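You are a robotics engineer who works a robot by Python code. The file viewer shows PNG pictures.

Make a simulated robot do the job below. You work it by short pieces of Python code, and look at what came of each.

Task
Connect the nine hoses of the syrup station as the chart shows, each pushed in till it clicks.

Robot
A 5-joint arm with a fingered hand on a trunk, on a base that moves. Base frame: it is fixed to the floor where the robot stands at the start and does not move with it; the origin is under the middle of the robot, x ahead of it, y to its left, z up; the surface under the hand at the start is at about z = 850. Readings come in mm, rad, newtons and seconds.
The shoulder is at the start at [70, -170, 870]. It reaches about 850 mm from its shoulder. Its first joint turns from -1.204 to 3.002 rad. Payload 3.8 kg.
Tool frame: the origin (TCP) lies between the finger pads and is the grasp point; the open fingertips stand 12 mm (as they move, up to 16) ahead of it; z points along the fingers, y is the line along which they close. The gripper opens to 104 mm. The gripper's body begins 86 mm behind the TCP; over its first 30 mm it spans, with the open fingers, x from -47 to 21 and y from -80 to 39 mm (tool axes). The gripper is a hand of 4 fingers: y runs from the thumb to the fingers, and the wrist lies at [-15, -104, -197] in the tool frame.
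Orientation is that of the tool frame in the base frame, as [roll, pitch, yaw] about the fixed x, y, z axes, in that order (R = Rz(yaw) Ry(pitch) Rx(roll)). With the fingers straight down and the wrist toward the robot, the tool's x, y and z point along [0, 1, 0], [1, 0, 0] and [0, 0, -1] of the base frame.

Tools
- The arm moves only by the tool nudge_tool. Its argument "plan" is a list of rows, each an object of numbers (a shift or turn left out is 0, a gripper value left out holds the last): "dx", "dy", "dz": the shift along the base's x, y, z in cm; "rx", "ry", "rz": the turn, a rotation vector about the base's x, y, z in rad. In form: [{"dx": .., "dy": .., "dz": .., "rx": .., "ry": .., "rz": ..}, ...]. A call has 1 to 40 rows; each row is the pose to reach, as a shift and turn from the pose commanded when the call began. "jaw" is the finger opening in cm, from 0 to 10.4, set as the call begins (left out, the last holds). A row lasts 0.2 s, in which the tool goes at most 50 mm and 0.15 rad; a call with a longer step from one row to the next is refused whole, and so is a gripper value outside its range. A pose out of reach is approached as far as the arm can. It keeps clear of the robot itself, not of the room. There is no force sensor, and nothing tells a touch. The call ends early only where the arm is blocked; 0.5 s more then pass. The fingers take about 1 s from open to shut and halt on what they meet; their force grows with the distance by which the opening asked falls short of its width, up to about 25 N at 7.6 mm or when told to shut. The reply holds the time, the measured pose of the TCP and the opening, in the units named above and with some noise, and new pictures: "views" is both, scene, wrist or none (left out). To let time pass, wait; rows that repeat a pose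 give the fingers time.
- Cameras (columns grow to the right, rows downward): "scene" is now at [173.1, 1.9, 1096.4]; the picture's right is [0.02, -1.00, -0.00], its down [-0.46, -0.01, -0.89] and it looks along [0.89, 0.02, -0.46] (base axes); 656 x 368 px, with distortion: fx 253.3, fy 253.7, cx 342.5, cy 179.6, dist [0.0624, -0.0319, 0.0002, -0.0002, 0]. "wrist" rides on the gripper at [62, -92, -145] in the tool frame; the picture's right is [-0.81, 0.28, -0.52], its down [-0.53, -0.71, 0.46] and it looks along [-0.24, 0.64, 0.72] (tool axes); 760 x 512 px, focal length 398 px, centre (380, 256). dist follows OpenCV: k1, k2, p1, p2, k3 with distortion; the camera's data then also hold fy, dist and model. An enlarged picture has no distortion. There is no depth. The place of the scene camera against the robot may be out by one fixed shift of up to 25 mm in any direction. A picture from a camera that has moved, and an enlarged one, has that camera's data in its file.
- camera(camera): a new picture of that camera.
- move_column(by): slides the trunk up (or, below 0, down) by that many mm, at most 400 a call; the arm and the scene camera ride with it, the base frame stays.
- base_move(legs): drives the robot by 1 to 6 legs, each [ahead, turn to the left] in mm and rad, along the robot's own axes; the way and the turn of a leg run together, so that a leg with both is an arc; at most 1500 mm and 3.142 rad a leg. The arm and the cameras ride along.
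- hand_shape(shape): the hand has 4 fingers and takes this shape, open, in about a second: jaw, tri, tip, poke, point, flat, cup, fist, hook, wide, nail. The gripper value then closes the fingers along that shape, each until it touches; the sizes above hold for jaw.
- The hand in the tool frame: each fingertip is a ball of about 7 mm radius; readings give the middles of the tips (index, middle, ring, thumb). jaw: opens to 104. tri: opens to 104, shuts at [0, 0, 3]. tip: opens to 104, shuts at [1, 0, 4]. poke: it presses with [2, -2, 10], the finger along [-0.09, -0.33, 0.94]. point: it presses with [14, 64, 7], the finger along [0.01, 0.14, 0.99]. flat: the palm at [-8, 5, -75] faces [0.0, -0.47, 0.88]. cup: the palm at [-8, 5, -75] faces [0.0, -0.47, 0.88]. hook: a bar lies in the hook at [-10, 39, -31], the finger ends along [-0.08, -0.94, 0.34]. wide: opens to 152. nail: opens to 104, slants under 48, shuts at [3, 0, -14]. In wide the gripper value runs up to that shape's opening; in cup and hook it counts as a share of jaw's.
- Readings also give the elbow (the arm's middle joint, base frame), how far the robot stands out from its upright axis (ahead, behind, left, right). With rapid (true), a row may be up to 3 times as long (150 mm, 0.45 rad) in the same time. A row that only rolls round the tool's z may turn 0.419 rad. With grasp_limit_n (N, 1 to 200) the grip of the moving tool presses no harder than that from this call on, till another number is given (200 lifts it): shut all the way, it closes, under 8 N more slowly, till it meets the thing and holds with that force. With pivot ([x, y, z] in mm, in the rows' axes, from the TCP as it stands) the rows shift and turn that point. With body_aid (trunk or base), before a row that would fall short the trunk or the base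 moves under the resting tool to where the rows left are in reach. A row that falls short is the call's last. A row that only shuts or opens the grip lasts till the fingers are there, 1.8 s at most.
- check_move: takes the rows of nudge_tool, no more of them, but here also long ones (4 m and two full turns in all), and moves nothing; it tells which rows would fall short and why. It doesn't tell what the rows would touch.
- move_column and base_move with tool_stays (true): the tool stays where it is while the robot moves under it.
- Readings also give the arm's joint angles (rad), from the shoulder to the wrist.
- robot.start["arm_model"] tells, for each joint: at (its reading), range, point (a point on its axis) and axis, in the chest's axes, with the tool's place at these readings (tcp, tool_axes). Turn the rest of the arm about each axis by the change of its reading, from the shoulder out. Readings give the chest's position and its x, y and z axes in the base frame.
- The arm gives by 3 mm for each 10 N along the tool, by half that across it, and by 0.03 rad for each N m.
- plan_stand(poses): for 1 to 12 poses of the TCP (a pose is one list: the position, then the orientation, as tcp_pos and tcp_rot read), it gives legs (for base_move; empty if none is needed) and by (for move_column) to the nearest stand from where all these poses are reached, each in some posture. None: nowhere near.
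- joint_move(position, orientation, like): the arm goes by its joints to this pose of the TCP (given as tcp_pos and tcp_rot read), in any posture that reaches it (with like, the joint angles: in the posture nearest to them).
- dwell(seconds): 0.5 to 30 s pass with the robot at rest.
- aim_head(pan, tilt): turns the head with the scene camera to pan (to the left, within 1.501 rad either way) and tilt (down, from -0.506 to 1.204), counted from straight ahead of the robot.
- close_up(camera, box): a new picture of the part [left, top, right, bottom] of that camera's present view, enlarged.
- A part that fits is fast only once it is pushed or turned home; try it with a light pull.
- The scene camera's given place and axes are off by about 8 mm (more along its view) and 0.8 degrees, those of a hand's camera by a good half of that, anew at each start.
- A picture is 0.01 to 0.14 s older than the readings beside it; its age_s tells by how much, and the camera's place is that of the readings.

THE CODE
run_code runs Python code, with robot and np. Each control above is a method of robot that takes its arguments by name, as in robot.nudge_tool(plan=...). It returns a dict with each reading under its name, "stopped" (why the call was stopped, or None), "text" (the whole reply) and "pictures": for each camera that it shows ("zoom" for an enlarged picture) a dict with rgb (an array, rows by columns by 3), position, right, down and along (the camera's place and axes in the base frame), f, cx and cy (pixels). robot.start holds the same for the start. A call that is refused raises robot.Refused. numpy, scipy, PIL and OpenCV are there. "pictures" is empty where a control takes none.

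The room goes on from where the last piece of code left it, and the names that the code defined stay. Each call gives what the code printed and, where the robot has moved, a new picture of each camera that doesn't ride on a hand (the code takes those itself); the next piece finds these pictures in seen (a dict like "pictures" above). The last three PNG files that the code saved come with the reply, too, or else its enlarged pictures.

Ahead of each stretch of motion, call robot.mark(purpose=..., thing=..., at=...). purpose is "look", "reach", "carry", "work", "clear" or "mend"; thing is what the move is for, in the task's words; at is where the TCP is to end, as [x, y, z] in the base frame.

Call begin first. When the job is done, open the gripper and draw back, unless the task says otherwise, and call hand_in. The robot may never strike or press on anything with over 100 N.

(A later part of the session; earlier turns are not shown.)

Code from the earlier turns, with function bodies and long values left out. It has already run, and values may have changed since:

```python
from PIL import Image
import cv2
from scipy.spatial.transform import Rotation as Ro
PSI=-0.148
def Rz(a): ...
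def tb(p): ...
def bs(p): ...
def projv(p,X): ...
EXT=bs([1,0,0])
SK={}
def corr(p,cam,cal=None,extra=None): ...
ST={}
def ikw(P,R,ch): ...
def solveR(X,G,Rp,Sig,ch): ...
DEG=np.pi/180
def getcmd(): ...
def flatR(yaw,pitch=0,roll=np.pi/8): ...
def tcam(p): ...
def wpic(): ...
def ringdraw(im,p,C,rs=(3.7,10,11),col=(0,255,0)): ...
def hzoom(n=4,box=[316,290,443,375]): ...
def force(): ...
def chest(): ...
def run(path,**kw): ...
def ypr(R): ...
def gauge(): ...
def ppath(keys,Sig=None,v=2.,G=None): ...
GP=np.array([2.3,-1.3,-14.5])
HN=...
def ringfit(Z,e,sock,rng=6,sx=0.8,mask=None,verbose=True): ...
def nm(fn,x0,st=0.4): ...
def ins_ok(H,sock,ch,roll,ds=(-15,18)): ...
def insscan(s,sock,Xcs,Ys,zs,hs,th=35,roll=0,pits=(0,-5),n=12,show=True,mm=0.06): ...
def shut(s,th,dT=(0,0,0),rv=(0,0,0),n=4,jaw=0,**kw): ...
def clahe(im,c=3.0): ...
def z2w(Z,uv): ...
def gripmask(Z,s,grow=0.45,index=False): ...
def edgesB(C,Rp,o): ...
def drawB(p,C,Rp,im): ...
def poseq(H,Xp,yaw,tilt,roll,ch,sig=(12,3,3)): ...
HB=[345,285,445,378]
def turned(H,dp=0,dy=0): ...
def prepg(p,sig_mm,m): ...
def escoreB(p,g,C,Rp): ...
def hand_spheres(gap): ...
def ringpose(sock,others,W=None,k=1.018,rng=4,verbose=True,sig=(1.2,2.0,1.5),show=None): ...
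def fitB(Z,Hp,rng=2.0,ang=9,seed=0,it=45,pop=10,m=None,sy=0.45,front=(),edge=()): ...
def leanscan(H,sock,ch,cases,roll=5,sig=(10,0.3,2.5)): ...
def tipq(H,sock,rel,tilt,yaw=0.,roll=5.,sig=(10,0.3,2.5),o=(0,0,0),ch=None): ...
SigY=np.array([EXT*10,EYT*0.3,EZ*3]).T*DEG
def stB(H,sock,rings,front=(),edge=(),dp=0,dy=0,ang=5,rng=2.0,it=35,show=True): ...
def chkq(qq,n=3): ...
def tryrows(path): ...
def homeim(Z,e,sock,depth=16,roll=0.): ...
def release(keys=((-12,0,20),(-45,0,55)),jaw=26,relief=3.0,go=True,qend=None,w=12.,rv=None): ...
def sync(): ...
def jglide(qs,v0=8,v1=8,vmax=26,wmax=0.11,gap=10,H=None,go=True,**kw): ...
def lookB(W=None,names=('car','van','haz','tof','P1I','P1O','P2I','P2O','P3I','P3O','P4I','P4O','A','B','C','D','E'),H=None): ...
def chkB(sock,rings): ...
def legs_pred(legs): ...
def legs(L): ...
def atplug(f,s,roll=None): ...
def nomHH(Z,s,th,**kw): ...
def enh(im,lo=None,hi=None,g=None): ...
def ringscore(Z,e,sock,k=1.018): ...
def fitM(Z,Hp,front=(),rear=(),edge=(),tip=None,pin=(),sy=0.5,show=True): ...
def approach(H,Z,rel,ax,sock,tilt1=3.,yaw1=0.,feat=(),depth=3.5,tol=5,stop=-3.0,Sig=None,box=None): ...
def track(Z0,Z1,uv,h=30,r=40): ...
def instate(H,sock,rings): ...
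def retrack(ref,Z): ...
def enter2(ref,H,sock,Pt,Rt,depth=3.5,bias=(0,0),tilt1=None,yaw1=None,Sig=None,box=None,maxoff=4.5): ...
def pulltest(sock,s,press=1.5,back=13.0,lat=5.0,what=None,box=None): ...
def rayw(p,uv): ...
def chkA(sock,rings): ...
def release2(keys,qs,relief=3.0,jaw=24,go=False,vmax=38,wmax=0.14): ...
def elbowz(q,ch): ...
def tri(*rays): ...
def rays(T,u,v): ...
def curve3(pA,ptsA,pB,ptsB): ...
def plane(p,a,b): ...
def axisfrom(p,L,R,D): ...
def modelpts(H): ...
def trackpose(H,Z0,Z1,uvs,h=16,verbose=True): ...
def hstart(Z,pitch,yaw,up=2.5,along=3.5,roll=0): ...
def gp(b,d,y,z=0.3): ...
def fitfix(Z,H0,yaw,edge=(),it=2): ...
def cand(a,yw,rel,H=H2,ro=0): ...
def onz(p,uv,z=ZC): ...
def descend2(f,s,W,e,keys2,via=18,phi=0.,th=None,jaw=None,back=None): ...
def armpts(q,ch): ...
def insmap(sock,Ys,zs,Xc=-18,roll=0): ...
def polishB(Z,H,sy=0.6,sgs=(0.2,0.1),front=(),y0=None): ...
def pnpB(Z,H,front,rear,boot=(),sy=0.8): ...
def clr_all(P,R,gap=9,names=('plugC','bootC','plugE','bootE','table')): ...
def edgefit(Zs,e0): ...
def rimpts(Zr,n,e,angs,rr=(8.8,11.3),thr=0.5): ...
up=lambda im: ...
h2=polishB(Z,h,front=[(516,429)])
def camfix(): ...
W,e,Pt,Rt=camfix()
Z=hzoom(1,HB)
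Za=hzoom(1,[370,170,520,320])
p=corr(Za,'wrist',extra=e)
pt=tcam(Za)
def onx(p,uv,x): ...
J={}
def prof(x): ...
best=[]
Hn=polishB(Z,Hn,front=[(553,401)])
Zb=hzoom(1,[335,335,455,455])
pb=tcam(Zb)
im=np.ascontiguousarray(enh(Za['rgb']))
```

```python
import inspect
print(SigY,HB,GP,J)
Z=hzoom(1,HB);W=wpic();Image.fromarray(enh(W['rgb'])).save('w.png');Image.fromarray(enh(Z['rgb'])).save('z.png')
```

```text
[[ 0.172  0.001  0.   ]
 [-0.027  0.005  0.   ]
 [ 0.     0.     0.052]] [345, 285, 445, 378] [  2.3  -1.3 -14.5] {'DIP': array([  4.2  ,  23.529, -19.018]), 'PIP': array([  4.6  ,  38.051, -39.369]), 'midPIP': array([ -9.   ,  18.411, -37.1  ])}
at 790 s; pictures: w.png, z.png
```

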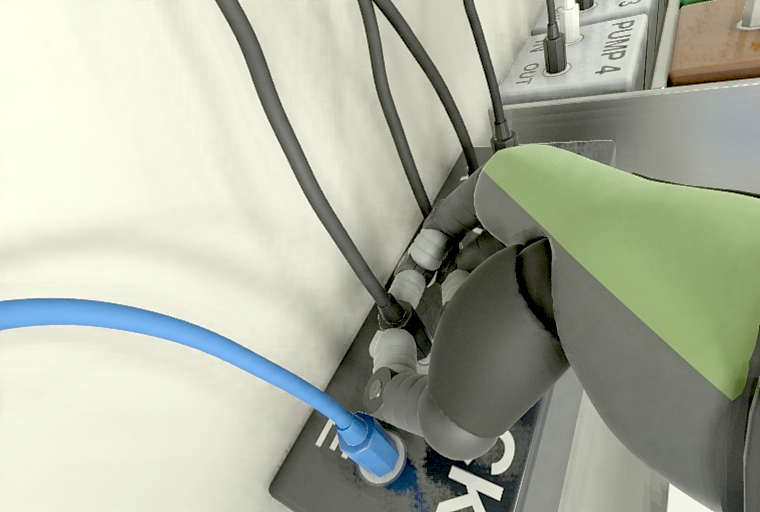

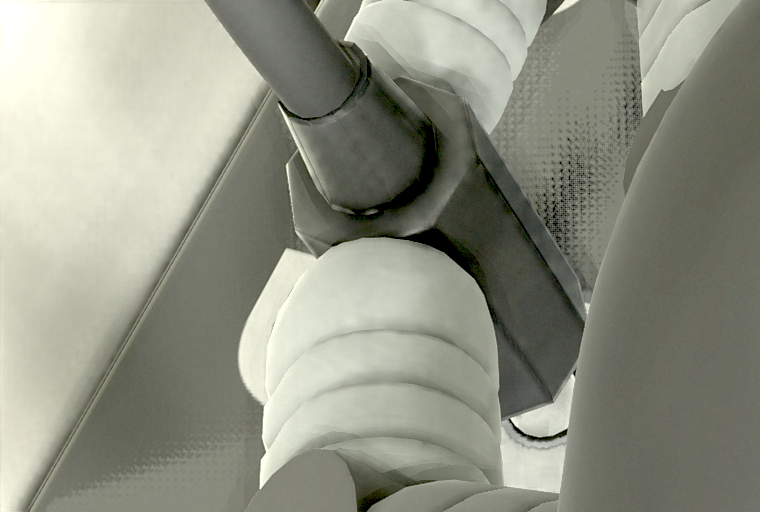

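```python
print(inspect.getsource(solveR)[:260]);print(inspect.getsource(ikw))
W,e,Pt,Rt=camfix();print('GP',tb(Pt+Rt@GP-SK['D']).round(1),'tool-cmd',tb(Pt-getcmd()[0]).round(1),force());print(np.array(ST['tips']).round(1))
def att(R):
    y=tb(R[:,1]);z=tb(R[:,2]);th=np.arcsin(z[0])/DEG;roll=np.arctan2(y[2],y[1])/DEG;yaw=np.arctan2(-y[0],np.hypot(y[1],y[2]))/DEG
    return np.array([th,roll,yaw]).round(1)
print(att(Rt),att(getcmd()[1]),att(ST['R']))
def fing():
    t=np.array(ST['tips']);S=[]
    def seg(n,a,ra,b,rb,k=6):
        for s in np.linspace(0,1,k):S.append((n,np.array(a)*(1-s)+np.array(b)*s,ra*(1-s)+rb*s))
    seg('idx1',t[0],7,J['DIP'],7.5);seg('idx2',J['DIP'],7.5,J['PIP'],8.5);seg('idx3',J['PIP'],8.5,[6,27,-85],11)
    seg('mid1',t[1],7,J['midPIP'],8.5);seg('th1',t[3],7,[2.4,-36.5,-25],10);seg('th2',[2.4,-36.5,-25],10,[0,-46.7,-58],12)
    return S
def prof(x):  # radius of a seated plug at distance x from the face
    return np.where(x<26,8,np.where(x<36,4.9-1.2*(x-26)/10,3.3))
def clr2(P,R):
    out={}
    xs=np.arange(0,70,0.5)
    for nb in('C','E'):
        best=(99,)
        for n,c,r in fing():
            d=tb(P+R@c-SK[nb]);rad=np.hypot(d[1],d[2]);dd=np.hypot(-d[0]-xs,np.maximum(rad-prof(xs),0))-r;i=dd.argmin()
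            if dd[i]<best[0]:best=(round(float(dd[i]),1),n,float(xs[i]))
        out[nb]=best
    out['face']=min((round(float(-tb(P+R@c-SK['D'])[0]-r),1),n) for n,c,r in fing())
    return out
print(clr2(Pt,Rt))
```

```text
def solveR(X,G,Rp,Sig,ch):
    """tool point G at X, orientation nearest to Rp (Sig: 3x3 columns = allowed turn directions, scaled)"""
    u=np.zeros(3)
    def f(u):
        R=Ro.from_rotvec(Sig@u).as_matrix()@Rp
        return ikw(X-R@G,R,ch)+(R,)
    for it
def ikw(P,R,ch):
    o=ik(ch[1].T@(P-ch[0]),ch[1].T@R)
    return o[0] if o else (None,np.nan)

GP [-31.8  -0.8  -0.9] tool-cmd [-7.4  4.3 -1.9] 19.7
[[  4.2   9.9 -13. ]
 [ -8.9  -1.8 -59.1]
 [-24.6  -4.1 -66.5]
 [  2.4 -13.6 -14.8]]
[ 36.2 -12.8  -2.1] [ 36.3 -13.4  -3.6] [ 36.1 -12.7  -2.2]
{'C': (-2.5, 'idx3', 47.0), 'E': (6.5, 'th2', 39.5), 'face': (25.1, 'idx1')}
at 790 s; pictures: z.png
```

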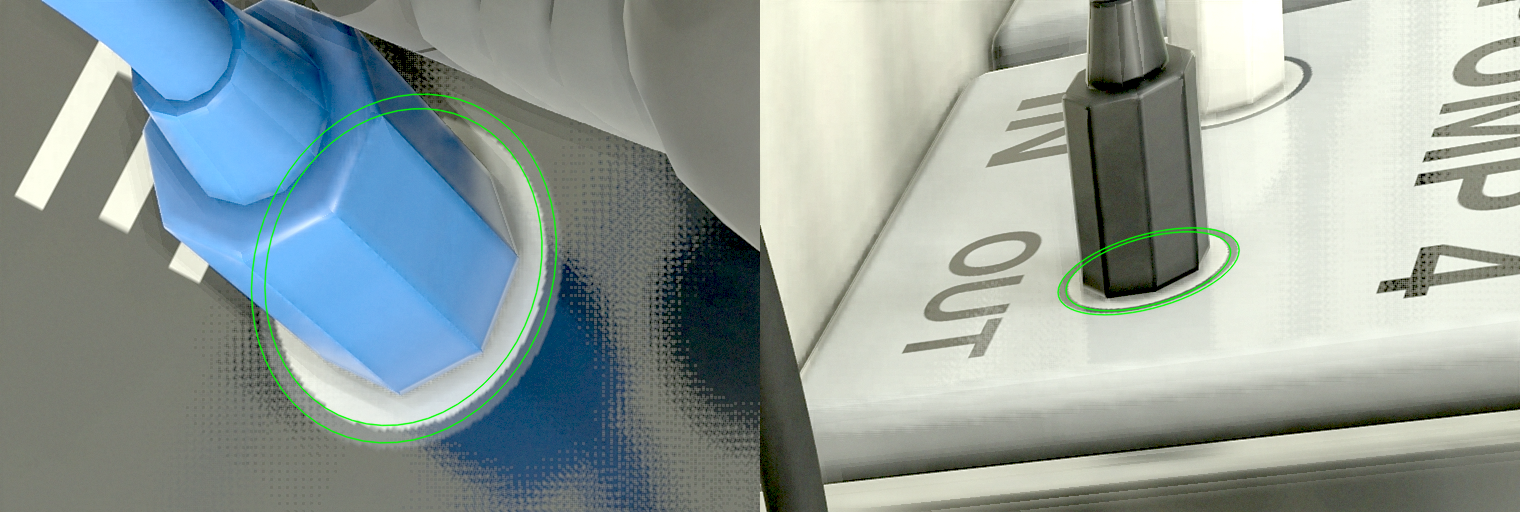

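```python
def Rat(th,roll,yaw=-2):
    R0=np.array([[-np.cos(th*DEG),0,np.sin(th*DEG)],[0,1,0],[-np.sin(th*DEG),0,-np.cos(th*DEG)]])
    return Rz(PSI)@Ro.from_euler('z',yaw*DEG).as_matrix()@Ro.from_euler('x',roll*DEG).as_matrix()@R0
print(att(Rat(36,-13)), np.linalg.det(Rat(36,-13)))
def fing():
    t=np.array(ST['tips']);S=[]
    def seg(n,a,ra,b,rb,k=8):
        for s in np.linspace(0,1,k):S.append((n,np.array(a)*(1-s)+np.array(b)*s,ra*(1-s)+rb*s))
    seg('idx1',t[0],7,J['DIP'],7.5);seg('idx2',J['DIP'],7.5,J['PIP'],8.5);seg('idx3',J['PIP'],8.5,[6,27,-85],11)
    seg('mid1',[-8.5,-4,-42],8.5,J['midPIP'],8.5);seg('ring',[-25.5,-6,-49],8.5,[-26,19,-41.5],9);seg('th1',t[3],7,[2.4,-36.5,-25],10);seg('th2',[2.4,-36.5,-25],10,[0,-46.7,-58],12)
    return S
for th in (20,25,30,35,40,45):
    for roll in (-13,-10,-7,-4):
        R=Rat(th,roll);o=[clr2(SK['D']+bs([x,-0.5,-0.5])-R@GP,R) for x in(-31,-25,-20)]
        print(th,roll,'C',[a['C'][0] for a in o],o[-1]['C'][1:],'E',[a['E'][0] for a in o],o[-1]['E'][1:],o[-1]['face'])
```

```text
[ 35.5 -13.   -1.9] 0.9999999999999999
20 -13 C [-0.0, -0.9, -4.3] ('idx2', 25.5) E [7.1, 4.3, 3.7] ('th2', 25.0) (-7.3, 'ring')
20 -10 C [1.7, -0.0, -2.6] ('idx2', 25.5) E [5.7, 2.6, 1.8] ('th2', 25.0) (-7.3, 'ring')
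20 -7 C [3.4, 1.1, -0.9] ('idx2', 25.5) E [4.1, 0.9, -0.0] ('th2', 25.0) (-7.2, 'ring')
20 -4 C [5.0, 2.3, 0.7] ('idx2', 25.5) E [2.4, -0.7, -1.8] ('th2', 25.0) (-7.1, 'ring')
25 -13 C [-0.6, -1.2, -3.8] ('idx2', 25.5) E [7.4, 4.3, 3.4] ('th2', 25.5) (-4.2, 'ring')
25 -10 C [1.2, 0.5, -2.5] ('idx2', 25.5) E [5.8, 2.6, 1.5] ('th2', 25.5) (-4.1, 'ring')
25 -7 C [3.1, 1.6, -1.1] ('idx2', 25.5) E [4.0, 1.0, -0.3] ('th2', 25.5) (-4.1, 'ring')
25 -4 C [4.8, 2.5, 0.4] ('idx2', 25.5) E [2.2, -0.5, -2.1] ('th1', 25.5) (-4.0, 'ring')
30 -13 C [-1.4, -1.8, -3.1] ('idx2', 25.5) E [7.3, 4.3, 3.0] ('th1', 25.5) (-1.0, 'ring')
30 -10 C [0.6, 0.1, -2.2] ('idx2', 25.5) E [5.5, 2.7, 1.2] ('th2', 25.5) (-0.9, 'ring')
30 -7 C [2.4, 1.9, -1.1] ('idx2', 25.5) E [3.7, 1.1, -0.6] ('th2', 25.5) (-0.9, 'ring')
30 -4 C [4.3, 2.8, 0.3] ('idx2', 25.5) E [2.0, -0.3, -2.3] ('th2', 25.5) (-0.8, 'ring')
35 -13 C [-2.3, -2.3, -3.1] ('idx2', 32.5) E [7.0, 4.2, 2.7] ('th2', 25.5) (2.3, 'ring')
35 -10 C [-0.3, -0.4, -1.8] ('idx2', 25.5) E [5.2, 2.7, 0.9] ('th2', 25.5) (2.4, 'ring')
35 -7 C [1.7, 1.3, -0.9] ('idx2', 25.5) E [3.5, 1.2, -0.9] ('th1', 25.5) (2.4, 'ring')
35 -4 C [3.5, 3.1, 0.3] ('idx2', 25.5) E [1.8, -0.1, -2.5] ('th2', 25.5) (2.5, 'ring')
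40 -13 C [-3.3, -3.3, -3.7] ('idx2', 34.0) E [6.7, 4.2, 2.3] ('th1', 25.5) (5.7, 'ring')
40 -10 C [-1.2, -1.2, -1.9] ('idx2', 33.5) E [4.9, 2.7, 0.6] ('th2', 25.5) (5.7, 'ring')
40 -7 C [0.7, 0.7, -0.5] ('idx2', 25.5) E [3.2, 1.4, -1.1] ('th2', 25.5) (5.8, 'ring')
40 -4 C [2.7, 2.4, 0.4] ('idx2', 25.5) E [1.6, 0.2, -2.7] ('th1', 25.5) (5.9, 'ring')
45 -13 C [-4.5, -4.5, -4.5] ('idx3', 37.5) E [6.2, 4.1, 2.0] ('th2', 25.5) (9.1, 'ring')
45 -10 C [-2.4, -2.4, -2.6] ('idx2', 35.0) E [4.5, 2.7, 0.3] ('th2', 25.5) (9.1, 'ring')
45 -7 C [-0.4, -0.4, -0.8] ('idx2', 35.0) E [2.8, 1.5, -1.3] ('th2', 25.5) (9.2, 'ring')
45 -4 C [1.6, 1.6, 0.6] ('idx2', 25.5) E [1.1, 0.4, -2.8] ('th2', 25.5) (9.3, 'ring')
at 790 s; pictures: none, as the robot has not moved
```

```python
from scipy.optimize import brentq
off=Pt-getcmd()[0]
def rollfor(th,yaw,x=-20,ch=None):
    ch=ch or chest();X=SK['D']+bs([x,-0.5,-0.5])
    def g(r):
        R=Rat(th,r,yaw);return ikw(X-R@GP,R,ch)[1]
    try:r=brentq(g,-30,15)
    except Exception as ex:return None
    R=Rat(th,r,yaw);return r,ikw(X-R@GP,R,ch)[0],R
for th in (28,31,34,37,40):
    for yaw in(-6,-3,0,3,6):
        o=rollfor(th,yaw)
        if o is None:print(th,yaw,None);continue
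        r,q,R=o;c=[clr2(SK['D']+bs([x,-0.5,-0.5])-R@GP,R) for x in(-31,-25,-20)]
        print(th,yaw,'roll %.1f'%r,q.round(2),'C',[a['C'][0] for a in c],'E',[a['E'][0] for a in c],c[-1]['face'])
```

```text
28 -6 roll -5.8 [-0.83  1.22  1.04  0.06  0.97] C [2.9, 0.5, -1.4] E [3.8, 2.2, -0.4] (-3.7, 'ring')
28 -3 roll -5.8 [-0.82  1.21  1.01  0.11  0.92] C [3.3, 1.7, -0.8] E [3.3, 0.9, -1.0] (-2.5, 'ring')
28 0 roll -5.7 [-0.81  1.21  0.98  0.17  0.87] C [3.8, 3.1, 0.3] E [2.8, -0.3, -1.4] (-1.3, 'ring')
28 3 roll -5.1 [-0.79  1.19  0.95  0.24  0.82] C [4.5, 4.2, 1.7] E [1.9, -1.5, -1.9] (-0.1, 'ring')
28 6 roll -4.1 [-0.77  1.18  0.9   0.31  0.76] C [5.7, 5.5, 3.3] E [0.1, -2.6, -2.6] (1.1, 'ring')
31 -6 roll -7.7 [-0.84  1.23  1.08 -0.02  0.94] C [1.5, -0.0, -2.8] E [4.8, 3.2, 0.6] (-1.9, 'ring')
31 -3 roll -8.1 [-0.84  1.23  1.06  0.03  0.89] C [1.5, 0.9, -1.9] E [4.5, 2.1, 0.2] (-0.7, 'ring')
31 0 roll -8.4 [-0.83  1.22  1.04  0.08  0.84] C [1.7, 1.4, -0.6] E [4.2, 1.1, -0.1] (0.6, 'ring')
31 3 roll -8.4 [-0.82  1.21  1.01  0.13  0.79] C [2.2, 2.2, 0.9] E [3.5, 0.3, -0.2] (2.0, 'ring')
31 6 roll -8.1 [-0.81  1.2   0.98  0.19  0.74] C [2.9, 2.9, 2.4] E [2.1, -0.3, -0.5] (3.4, 'ring')
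34 -6 roll -9.5 [-0.84  1.23  1.12 -0.1   0.9 ] C [-0.1, -0.8, -3.6] E [5.6, 4.1, 1.6] (-0.1, 'ring')
34 -3 roll -10.2 [-0.84  1.23  1.1  -0.06  0.85] C [-0.3, -0.6, -2.4] E [5.6, 3.1, 1.2] (1.2, 'ring')
34 0 roll -10.7 [-0.84  1.23  1.08 -0.01  0.8 ] C [-0.3, -0.3, -1.0] E [5.4, 2.4, 1.1] (2.6, 'ring')
34 3 roll -11.2 [-0.84  1.23  1.06  0.04  0.76] C [-0.1, -0.1, -0.6] E [4.8, 1.8, 1.2] (4.1, 'ring')
34 6 roll -11.4 [-0.83  1.22  1.04  0.09  0.71] C [0.3, 0.3, 0.3] E [3.8, 1.4, 1.2] (5.6, 'ring')
37 -6 roll -11.2 [-0.84  1.23  1.15 -0.17  0.84] C [-1.9, -2.4, -3.9] E [6.4, 4.9, 2.4] (1.8, 'ring')
37 -3 roll -12.1 [-0.84  1.23  1.13 -0.13  0.8 ] C [-2.2, -2.2, -3.0] E [6.5, 4.1, 2.2] (3.2, 'ring')
37 0 roll -12.9 [-0.84  1.23  1.12 -0.09  0.76] C [-2.3, -2.3, -2.8] E [6.5, 3.5, 2.2] (4.6, 'ring')
37 3 roll -13.6 [-0.85  1.23  1.11 -0.04  0.71] C [-2.4, -2.4, -2.4] E [6.1, 3.1, 2.4] (6.2, 'ring')
37 6 roll -14.2 [-0.84  1.23  1.09  0.    0.66] C [-2.2, -2.2, -2.2] E [5.3, 2.9, 2.7] (7.7, 'ring')
40 -6 roll -12.9 [-0.83  1.22  1.17 -0.24  0.79] C [-3.6, -3.9, -4.6] E [7.1, 5.8, 3.3] (3.7, 'ring')
40 -3 roll -14.0 [-0.83  1.22  1.16 -0.2   0.74] C [-4.1, -4.1, -4.6] E [7.5, 5.1, 3.1] (5.2, 'ring')
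40 0 roll -15.0 [-0.84  1.22  1.15 -0.16  0.7 ] C [-4.4, -4.4, -4.4] E [7.5, 4.6, 3.2] (6.7, 'ring')
40 3 roll -16.0 [-0.84  1.23  1.14 -0.12  0.66] C [-4.5, -4.5, -4.5] E [7.2, 4.3, 3.5] (8.3, 'ring')
40 6 roll -16.8 [-0.85  1.23  1.13 -0.08  0.61] C [-4.3, -4.3, -4.3] E [6.6, 4.3, 3.9] (9.9, 'ring')
at 790 s; pictures: none, as the robot has not moved
```

```python
pth=ppath([((-1.0,1.6,0),(3.8,4.3,1.8),2.5)],Sig=SigY);print(att(pth[-1]['R']),tb(pth[-1]['P']+pth[-1]['R']@GP-SK['D']).round(1),tryrows(pth))
robot.mark(purpose='mend',thing='black hose plug to D: lift the knuckle off the neighbouring hose',at=[float(v) for v in pth[-1]['P']])
run(pth);gauge()
Z=hzoom(1,HB);W,e,Pt,Rt=camfix();print('GP',tb(Pt+Rt@GP-SK['D']).round(1),'tool-cmd',tb(Pt-getcmd()[0]).round(1),force(),att(Rt),clr2(Pt,Rt))
Image.fromarray(np.hstack([homeim(Z,e,'D',depth=5),enh(Z['rgb'])])).save('w.png')
```

```text
rows 2 u [-0.17  0.   -0.01] q [-0.89  1.26  1.12 -0.03  0.87] (1.6, 'thIP', 'plugE')
[ 32.5 -11.4  -1. ] [-25.5  -3.1   0.9] every row is in reach
t 790.5 tcp [711.1 -21.1 884.7] err [-2.7  3.4 -1.1] [ 3.  5. 13.] gap 6.3 trunk+0 stopped: None
   push 3 N, side lean 0.5
tips [[4.2, 9.9, -13.0], [1.7, -13.3, -15.6]] gap 6.3
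GP [-28.   -1.9  -0.5] tool-cmd [-2.5  1.3 -1.4] 2.8 [ 32.5 -11.4  -0.1] {'C': (0.4, 'idx2', 41.5), 'E': (3.6, 'th1', 25.5), 'face': (9.6, 'ring')}
at 790 s; pictures: scene, z.png, w.png
```

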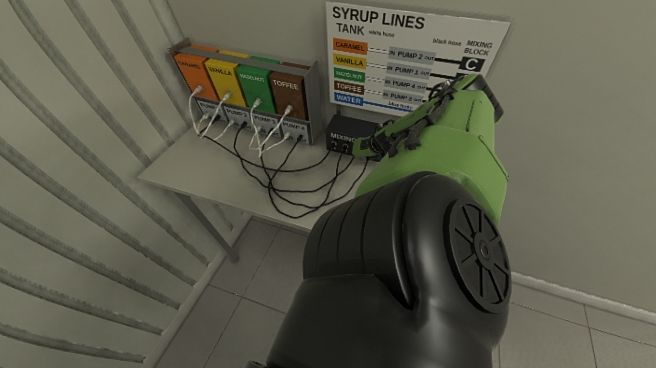

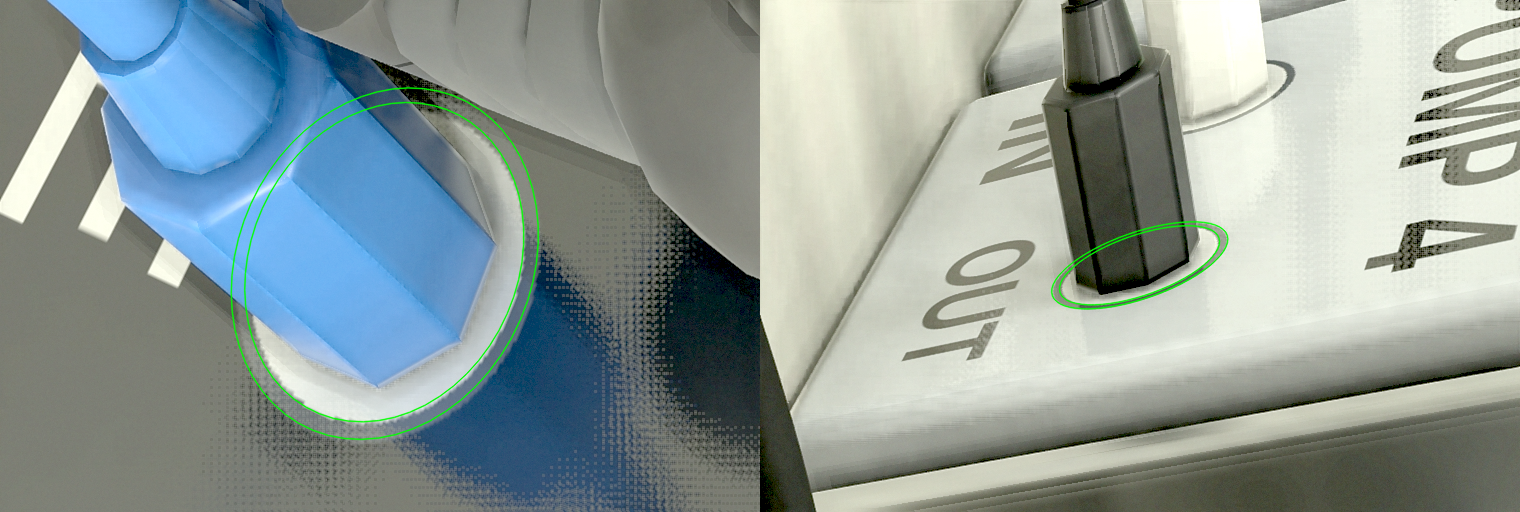

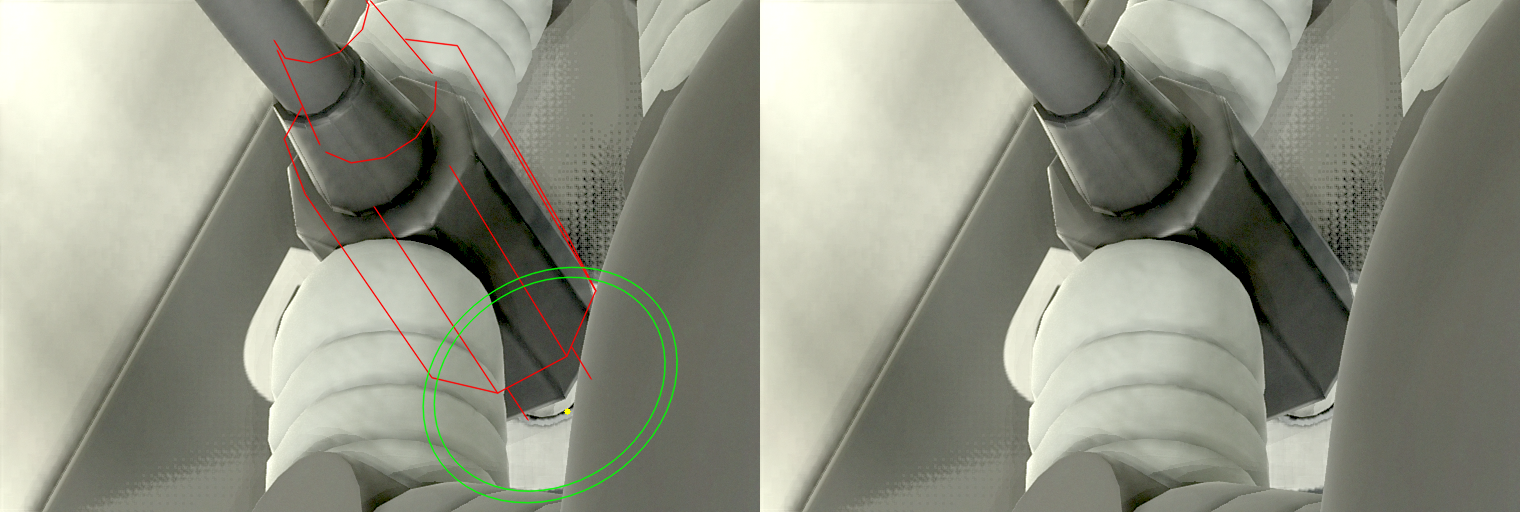

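```python
Hn2=polishB(Z,Hn)
rel=tb(Pt+Rt@Hn2['tip']-SK['D']);ax=np.arcsin(tb(Rt@Hn2['e'])[1:])/DEG;print('tip',rel.round(1),'axis',ax.round(1))
Image.fromarray(np.hstack([Hn2['im'],homeim(Z,e,'D',depth=8)])).save('w.png')
pth=ppath([((6.5,0.5,0.2),(1.5,0.5,0),3.0),((13,-2.0,0.6),(2.5,0.5,0),2.5)],Sig=SigY)
for s_ in pth:print(att(s_['R']),tb(s_['P']+s_['R']@GP-SK['D']).round(1))
```

```text
in hand: along,side,up [6.62 0.14 1.  ] pitch,yaw,roll [-5.4  3.8 -4.1] merit 13.3 tip [-28.2   0.8   3.9]
tips rel. plug (along, side, up): index [-6.8 11.5 -2.7] thumb [ -7.5 -11.7   0.9]
tip [7.6 0.2 0. ] axis [3.8 0.1]
rows 6 u [-0.04  0.   -0.  ] q [-0.84  1.23  1.03  0.06  0.84] (-6.4, 'ringPIP', 'mix')
[ 32.3 -11.3  -1. ] [-23.3  -2.9   1. ]
[ 32.2 -10.8  -0.9] [-21.2  -2.8   1. ]
[ 32.  -10.2  -0.9] [-19.   -2.6   1.1]
[32.  -9.9 -0.9] [-16.8  -3.4   1.2]
[32.  -9.6 -0.9] [-14.7  -4.3   1.4]
[32.  -9.3 -0.9] [-12.5  -5.1   1.5]
at 790 s; pictures: w.png
```

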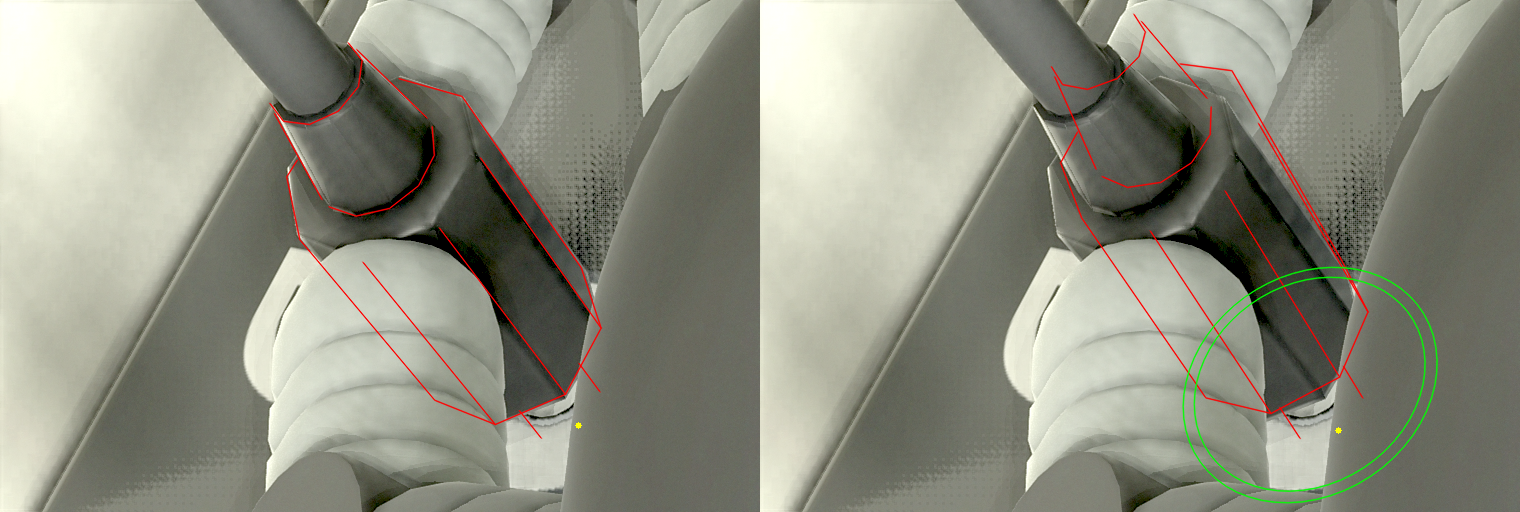

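```python
pth=ppath([((2.5,1.7,0.2),(0.5,0.3,0),3.0),((7,1.2,0.4),(1.5,0.5,0),3.0),((12.5,-0.8,0.7),(2.5,0.5,0),2.8)],Sig=SigY)
robot.mark(purpose='work',thing='push the black hose plug into D',at=[float(v) for v in pth[-1]['P']])
run(pth);gauge()
Z=hzoom(1,HB);W,e,Pt,Rt=camfix();print('GP',tb(Pt+Rt@GP-SK['D']).round(1),'tool-cmd',tb(Pt-getcmd()[0]).round(1),force(),att(Rt),clr2(Pt,Rt))
Hn3=polishB(Z,Hn2)
rel=tb(Pt+Rt@Hn3['tip']-SK['D']);ax=np.arcsin(tb(Rt@Hn3['e'])[1:])/DEG;print('tip',rel.round(1),'axis',ax.round(1))
Image.fromarray(np.hstack([homeim(Z,e,'D',depth=16),Hn3['im']])).save('w.png')
```

```text
rows 7 u [-0.03  0.   -0.  ] q [-0.84  1.23  1.03  0.06  0.84] (-5.9, 'ringPIP', 'mix')
t 792.1 tcp [715.4 -21.4 885.3] err [-10.8   3.5  -1.1] [ 6.  8. 17.] gap 6.7 trunk+0 stopped: None
   push 22 N, side lean 0.4
tips [[4.2, 9.9, -13.0], [2.9, -12.2, -15.3]] gap 6.7
GP [-23.1  -0.9   0.2] tool-cmd [-10.2   3.2  -1.4] 22.4 [31.6 -8.9  0.2] {'C': (1.6, 'idx2', 34.0), 'E': (1.0, 'th2', 25.5), 'face': (4.2, 'ring')}
in hand: along,side,up [ 6.72 -0.05  0.53] pitch,yaw,roll [-5.   1.7 -3.6] merit 11.0 tip [-28.   -0.5   4.5]
tips rel. plug (along, side, up): index [-7.2 11.5 -2.3] thumb [ -8.  -10.6   0.4]
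tip [12.6 -0.  -0.2] axis [ 1.8 -0.7]
at 792 s; pictures: scene, z.png, w.png
```

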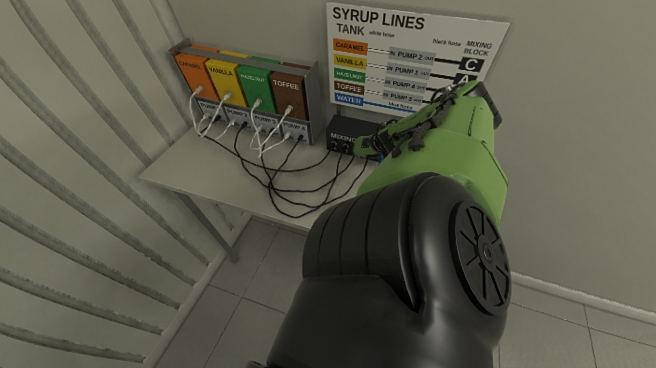

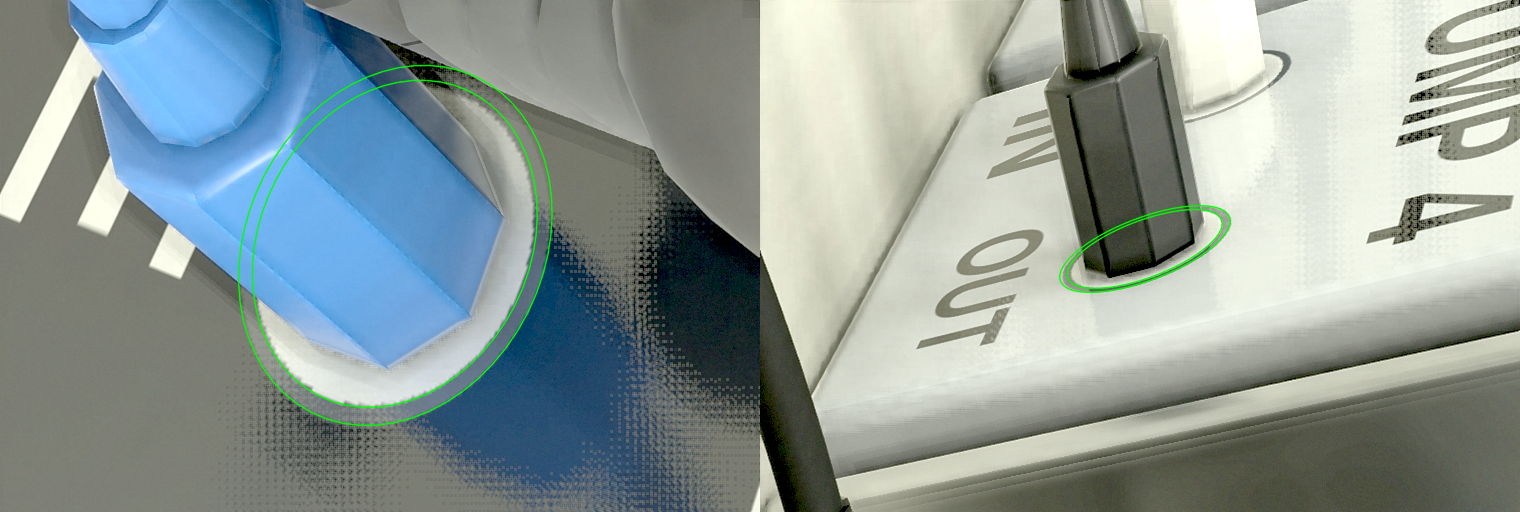

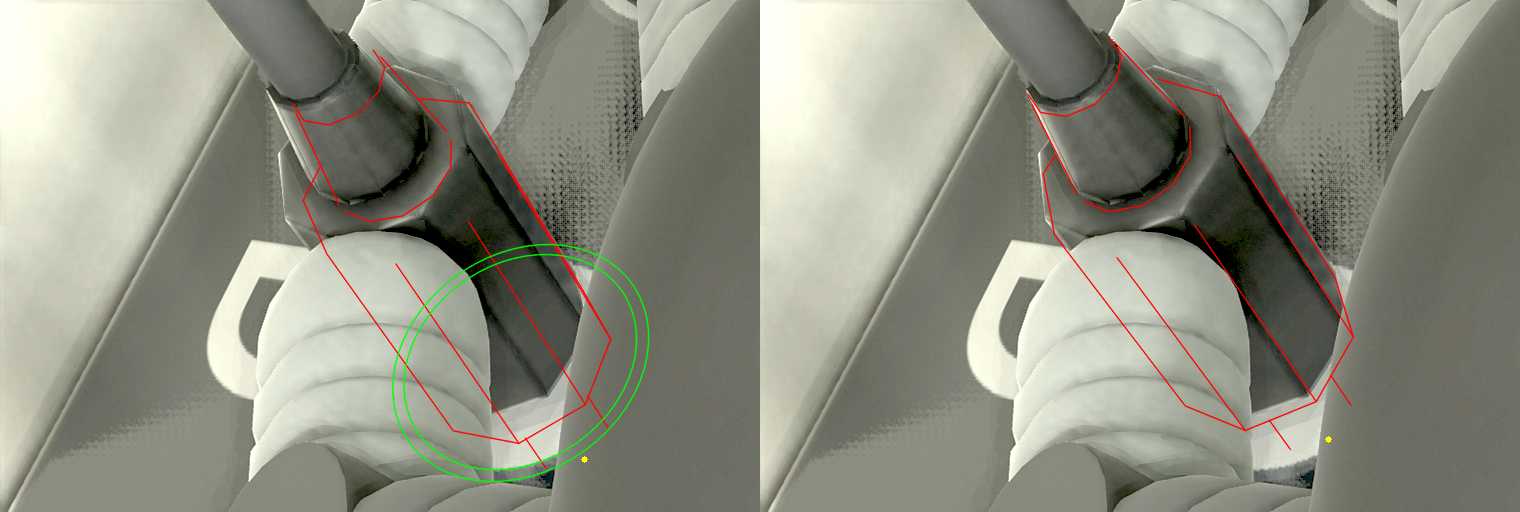

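```python
Z=hzoom(3,HB)
Hn4=pnpB(Z,Hn3,front=[(547,396)],rear=[(278,155),(285,215),(392,66),(460,88),(425,217)])
Hn5=polishB(Z,Hn4,front=[(547,396)])
for H_ in(Hn4,Hn5):
    rel=tb(Pt+Rt@H_['tip']-SK['D']);ax=np.arcsin(tb(Rt@H_['e'])[1:])/DEG;print('tip',rel.round(1),'axis',ax.round(1))
Image.fromarray(np.hstack([Hn4['im'],Hn5['im']])).save('w.png')
Z2=hzoom(2,[330,190,530,470]);Image.fromarray(enh(Z2['rgb'])).save('z.png')
```

```text
[[2], [5, 4, 7, 0, 2], []] [-0.4 -0.1 -0.1  0.5  0.1  1.8  2.5 -0.4 -1.  -0.8 -0.5 -0.9 -0.5]
in hand: along,side,up [ 4.92 -0.29  0.72] pitch,yaw,roll [-4.7  1.4 -0.6] merit 0.0 tip [-26.6  -0.9   3.4]
tips rel. plug (along, side, up): index [-5.5 11.6 -2.6] thumb [ -6.2 -10.5   0.1]
in hand: along,side,up [ 5.3  -0.09  0.46] pitch,yaw,roll [-5.   1.5 -2.5] merit 14.3 tip [-26.8  -0.6   3.7]
tips rel. plug (along, side, up): index [-5.8 11.4 -2.3] thumb [ -6.5 -10.6   0.4]
tip [10.9 -0.4  0.1] axis [ 1.5 -0.9]
tip [11.2 -0.2 -0.1] axis [ 1.6 -0.6]
at 792 s; pictures: w.png, z.png
```

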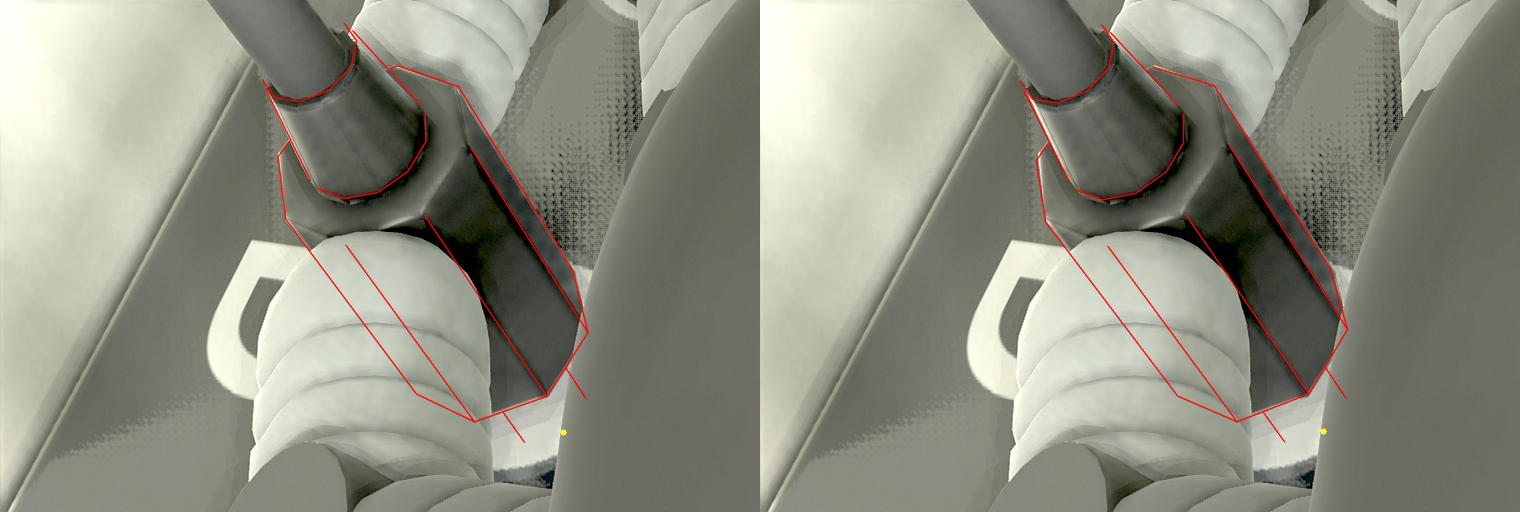

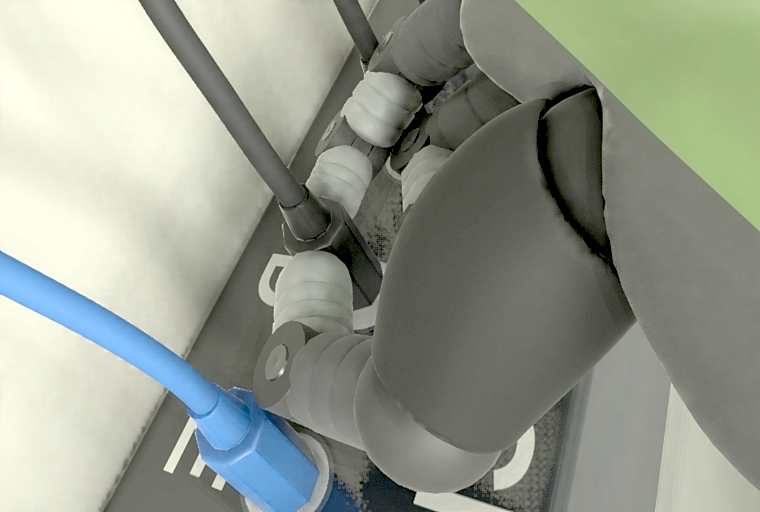

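```python
pth=ppath([((1.0,1.2,0),(-0.4,-0.6,0),2.5),((3.2,0.8,0.1),(-0.4,-1.0,0),2.5)],Sig=SigY);print(att(pth[-1]['R']))
robot.mark(purpose='work',thing='push the black hose plug into D till it clicks',at=[float(v) for v in pth[-1]['P']])
run(pth);gauge()
Z=hzoom(1,HB);W,e,Pt,Rt=camfix();print('GP',tb(Pt+Rt@GP-SK['D']).round(1),'tool-cmd',tb(Pt-getcmd()[0]).round(1),force(),att(Rt),clr2(Pt,Rt))
Hn6=polishB(Z,Hn5)
rel=tb(Pt+Rt@Hn6['tip']-SK['D']);ax=np.arcsin(tb(Rt@Hn6['e'])[1:])/DEG;print('tip',rel.round(1),'axis',ax.round(1))
Image.fromarray(np.hstack([homeim(Z,e,'D',depth=16),Hn6['im']])).save('w.png')
```

```text
rows 2 u [ 0.07 -0.    0.  ] q [-0.82  1.22  1.02  0.05  0.82] (-8.5, 'ringPIP', 'mix')
[33.  -8.9 -1. ]
t 793.0 tcp [717.2 -19.8 884.9] err [-12.4   4.2  -1.8] [14.  6. 26.] gap 7.1 trunk+0 stopped: None
   push 37 N, side lean -1.1
tips [[4.5, 9.8, -13.1], [3.5, -13.9, -14.9]] gap 7.1
GP [-21.7  -0.7   0.1] tool-cmd [-12.    2.8  -1.6] 36.6 [33.  -8.3  0.5] {'C': (1.3, 'idx2', 25.5), 'E': (0.2, 'th2', 25.5), 'face': (3.8, 'ring')}
in hand: along,side,up [ 5.16 -0.05  0.35] pitch,yaw,roll [-4.7  1.1 -1.1] merit 14.8 tip [-26.5  -0.8   3.8]
tips rel. plug (along, side, up): index [-6.1 11.3 -2.3] thumb [ -6.6 -12.4  -0.2]
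tip [12.4  0.2  0.3] axis [1.6 0.4]
at 793 s; pictures: scene, z.png, w.png
```

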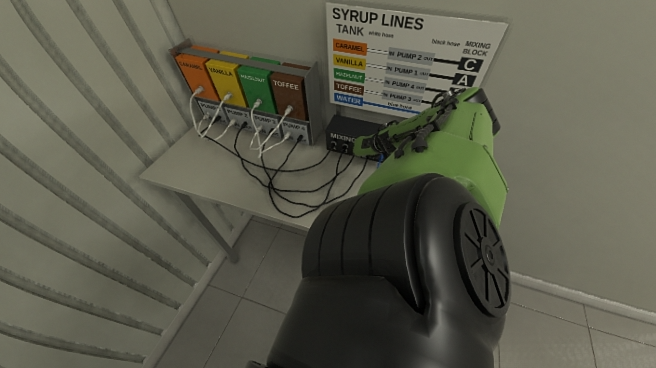

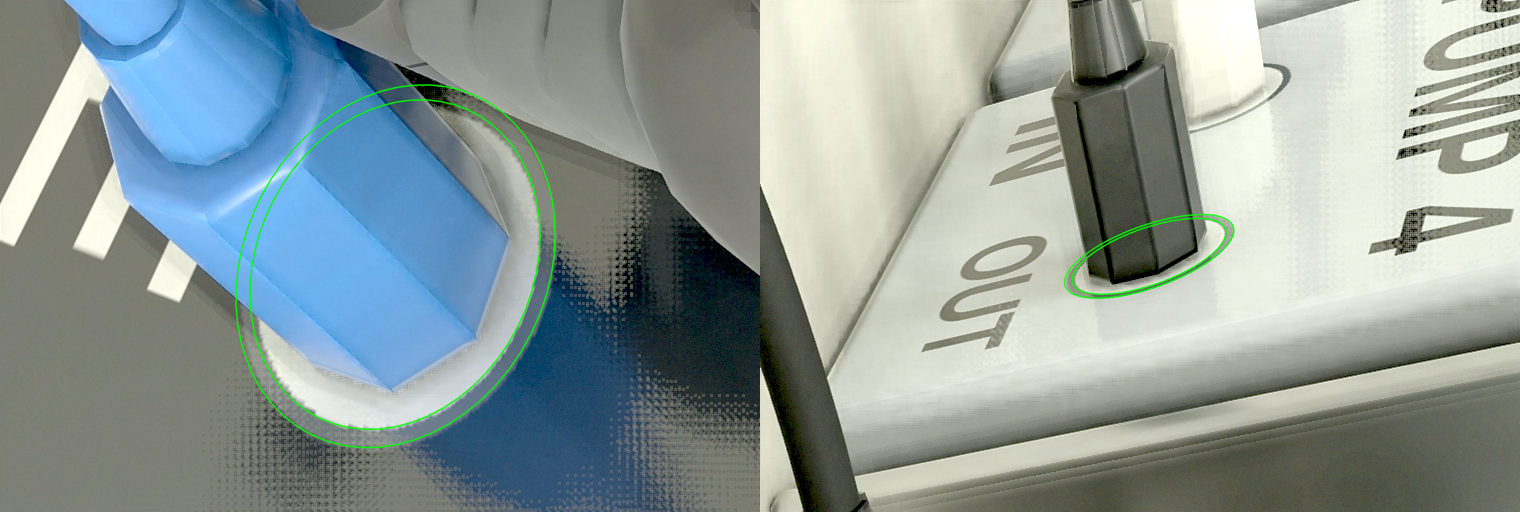

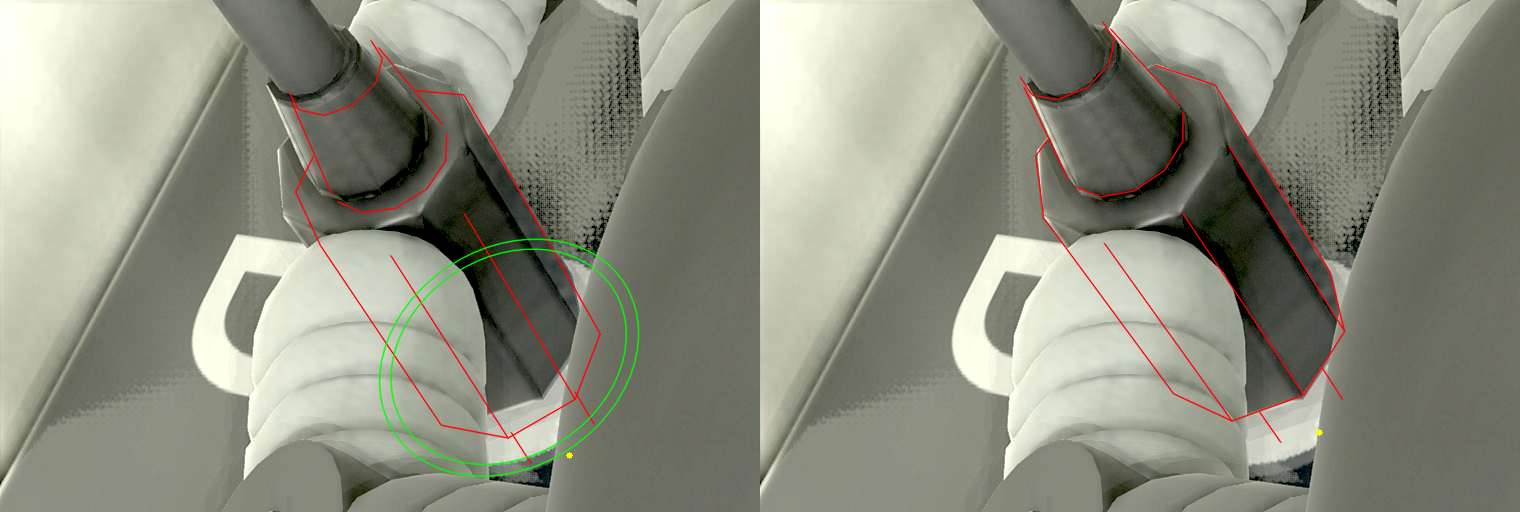

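```python
GAPM=[6.6]
def fing():
    h=GAPM[0]/2;d=h-3.3;S=[]
    def seg(n,a,ra,b,rb,k=8):
        for s in np.linspace(0,1,k):S.append((n,np.array(a)*(1-s)+np.array(b)*s,ra*(1-s)+rb*s))
    DIP=J['DIP']+[0,0.9*d,0];PIP=J['PIP']+[0,0.4*d,0];IP=[2.4,-36.5-d,-25]
    seg('idx1',[4.2,6.6+h,-13],7,DIP,7.5);seg('idx2',DIP,7.5,PIP,8.5);seg('idx3',PIP,8.5,[6,27,-85],11)
    seg('mid1',[-8.5,-4,-42],8.5,J['midPIP'],8.5);seg('ring',[-25.5,-6,-49],8.5,[-26,19,-41.5],9);seg('th1',[2.4,-10.3-h,-15],7,IP,10);seg('th2',IP,10,[0,-46.7-0.6*d,-58],12)
    return S
for x,g in((-24.5,6.6),(-24.5,14),(-30,14),(-38.5,14),(-38.5,2),(-31,2)):
    GAPM[0]=g
    for th in (24,27,30,33):
        r,q,R=rollfor(th,0,x);c=clr2(SK['D']+bs([x,0,0.8])-R@GP,R);print(x,g,th,'roll %.1f'%r,q.round(2),c)
GAPM[0]=6.6
```

```text
-24.5 6.6 24 roll -2.2 [-0.78  1.18  0.92  0.29  0.9 ] {'C': (3.9, 'idx2', 25.5), 'E': (-1.2, 'th2', 25.5), 'face': (0.6, 'ring')}
-24.5 6.6 27 roll -5.5 [-0.82  1.21  0.99  0.18  0.89] {'C': (2.9, 'idx2', 25.5), 'E': (0.6, 'th2', 25.5), 'face': (2.5, 'ring')}
-24.5 6.6 30 roll -8.3 [-0.84  1.23  1.05  0.08  0.86] {'C': (2.1, 'idx2', 34.5), 'E': (2.1, 'th2', 25.5), 'face': (4.5, 'ring')}
-24.5 6.6 33 roll -10.6 [-0.86  1.23  1.09 -0.    0.83] {'C': (0.4, 'idx2', 35.5), 'E': (3.3, 'th1', 25.5), 'face': (6.5, 'ring')}
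-24.5 14 24 roll -2.2 [-0.78  1.18  0.92  0.29  0.9 ] {'C': (1.7, 'idx2', 25.5), 'E': (-3.2, 'th1', 25.5), 'face': (0.6, 'ring')}
-24.5 14 27 roll -5.5 [-0.82  1.21  0.99  0.18  0.89] {'C': (0.9, 'idx2', 25.5), 'E': (-1.1, 'th2', 25.5), 'face': (2.5, 'ring')}
-24.5 14 30 roll -8.3 [-0.84  1.23  1.05  0.08  0.86] {'C': (0.3, 'idx2', 33.5), 'E': (0.6, 'th2', 25.5), 'face': (4.5, 'ring')}
-24.5 14 33 roll -10.6 [-0.86  1.23  1.09 -0.    0.83] {'C': (-1.1, 'idx2', 35.5), 'E': (2.0, 'th2', 25.5), 'face': (6.5, 'ring')}
-30 14 24 roll -4.0 [-0.82  1.21  0.97  0.24  0.93] {'C': (3.5, 'idx2', 35.5), 'E': (1.2, 'th2', 33.0), 'face': (6.1, 'ring')}
-30 14 27 roll -7.0 [-0.85  1.23  1.03  0.14  0.91] {'C': (2.0, 'idx2', 39.0), 'E': (3.0, 'th2', 25.5), 'face': (8.0, 'ring')}
-30 14 30 roll -9.5 [-0.87  1.25  1.08  0.05  0.88] {'C': (0.3, 'idx2', 40.0), 'E': (4.4, 'th2', 25.5), 'face': (10.0, 'ring')}
-30 14 33 roll -11.6 [-0.88  1.25  1.13 -0.03  0.85] {'C': (-1.4, 'idx2', 42.0), 'E': (5.6, 'th2', 25.5), 'face': (12.0, 'ring')}
-38.5 14 24 roll -6.5 [-0.88  1.24  1.04  0.18  0.97] {'C': (2.6, 'idx2', 47.0), 'E': (3.6, 'th2', 43.0), 'face': (14.6, 'ring')}
-38.5 14 27 roll -9.0 [-0.9   1.26  1.1   0.08  0.95] {'C': (0.9, 'idx2', 47.5), 'E': (5.1, 'th1', 43.5), 'face': (16.5, 'ring')}
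-38.5 14 30 roll -11.2 [-0.92  1.27  1.14 -0.    0.92] {'C': (-0.8, 'idx2', 50.0), 'E': (6.4, 'th2', 44.0), 'face': (18.5, 'ring')}
-38.5 14 33 roll -13.1 [-0.92  1.28  1.18 -0.08  0.87] {'C': (-2.3, 'idx2', 50.5), 'E': (7.4, 'th1', 44.5), 'face': (20.5, 'ring')}
-38.5 2 24 roll -6.5 [-0.88  1.24  1.04  0.18  0.97] {'C': (5.4, 'idx2', 48.0), 'E': (6.7, 'th2', 43.0), 'face': (14.6, 'ring')}
-38.5 2 27 roll -9.0 [-0.9   1.26  1.1   0.08  0.95] {'C': (3.4, 'idx2', 49.0), 'E': (7.9, 'th1', 43.5), 'face': (16.5, 'ring')}
-38.5 2 30 roll -11.2 [-0.92  1.27  1.14 -0.    0.92] {'C': (1.6, 'idx2', 51.5), 'E': (8.9, 'th1', 44.0), 'face': (18.5, 'ring')}
-38.5 2 33 roll -13.1 [-0.92  1.28  1.18 -0.08  0.87] {'C': (-0.2, 'idx2', 52.5), 'E': (9.8, 'th2', 44.5), 'face': (20.5, 'ring')}
-31 2 24 roll -4.3 [-0.83  1.21  0.98  0.23  0.93] {'C': (6.6, 'idx2', 39.5), 'E': (4.6, 'th1', 25.5), 'face': (7.1, 'ring')}
-31 2 27 roll -7.2 [-0.86  1.23  1.04  0.13  0.91] {'C': (4.5, 'idx2', 41.5), 'E': (6.0, 'th1', 25.5), 'face': (9.0, 'ring')}
-31 2 30 roll -9.7 [-0.88  1.25  1.09  0.04  0.89] {'C': (2.6, 'idx2', 44.0), 'E': (7.2, 'th1', 25.5), 'face': (11.0, 'ring')}
-31 2 33 roll -11.8 [-0.89  1.25  1.13 -0.04  0.85] {'C': (0.7, 'idx2', 45.0), 'E': (8.2, 'th1', 25.5), 'face': (13.0, 'ring')}
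at 793 s; pictures: none, as the robot has not moved
```

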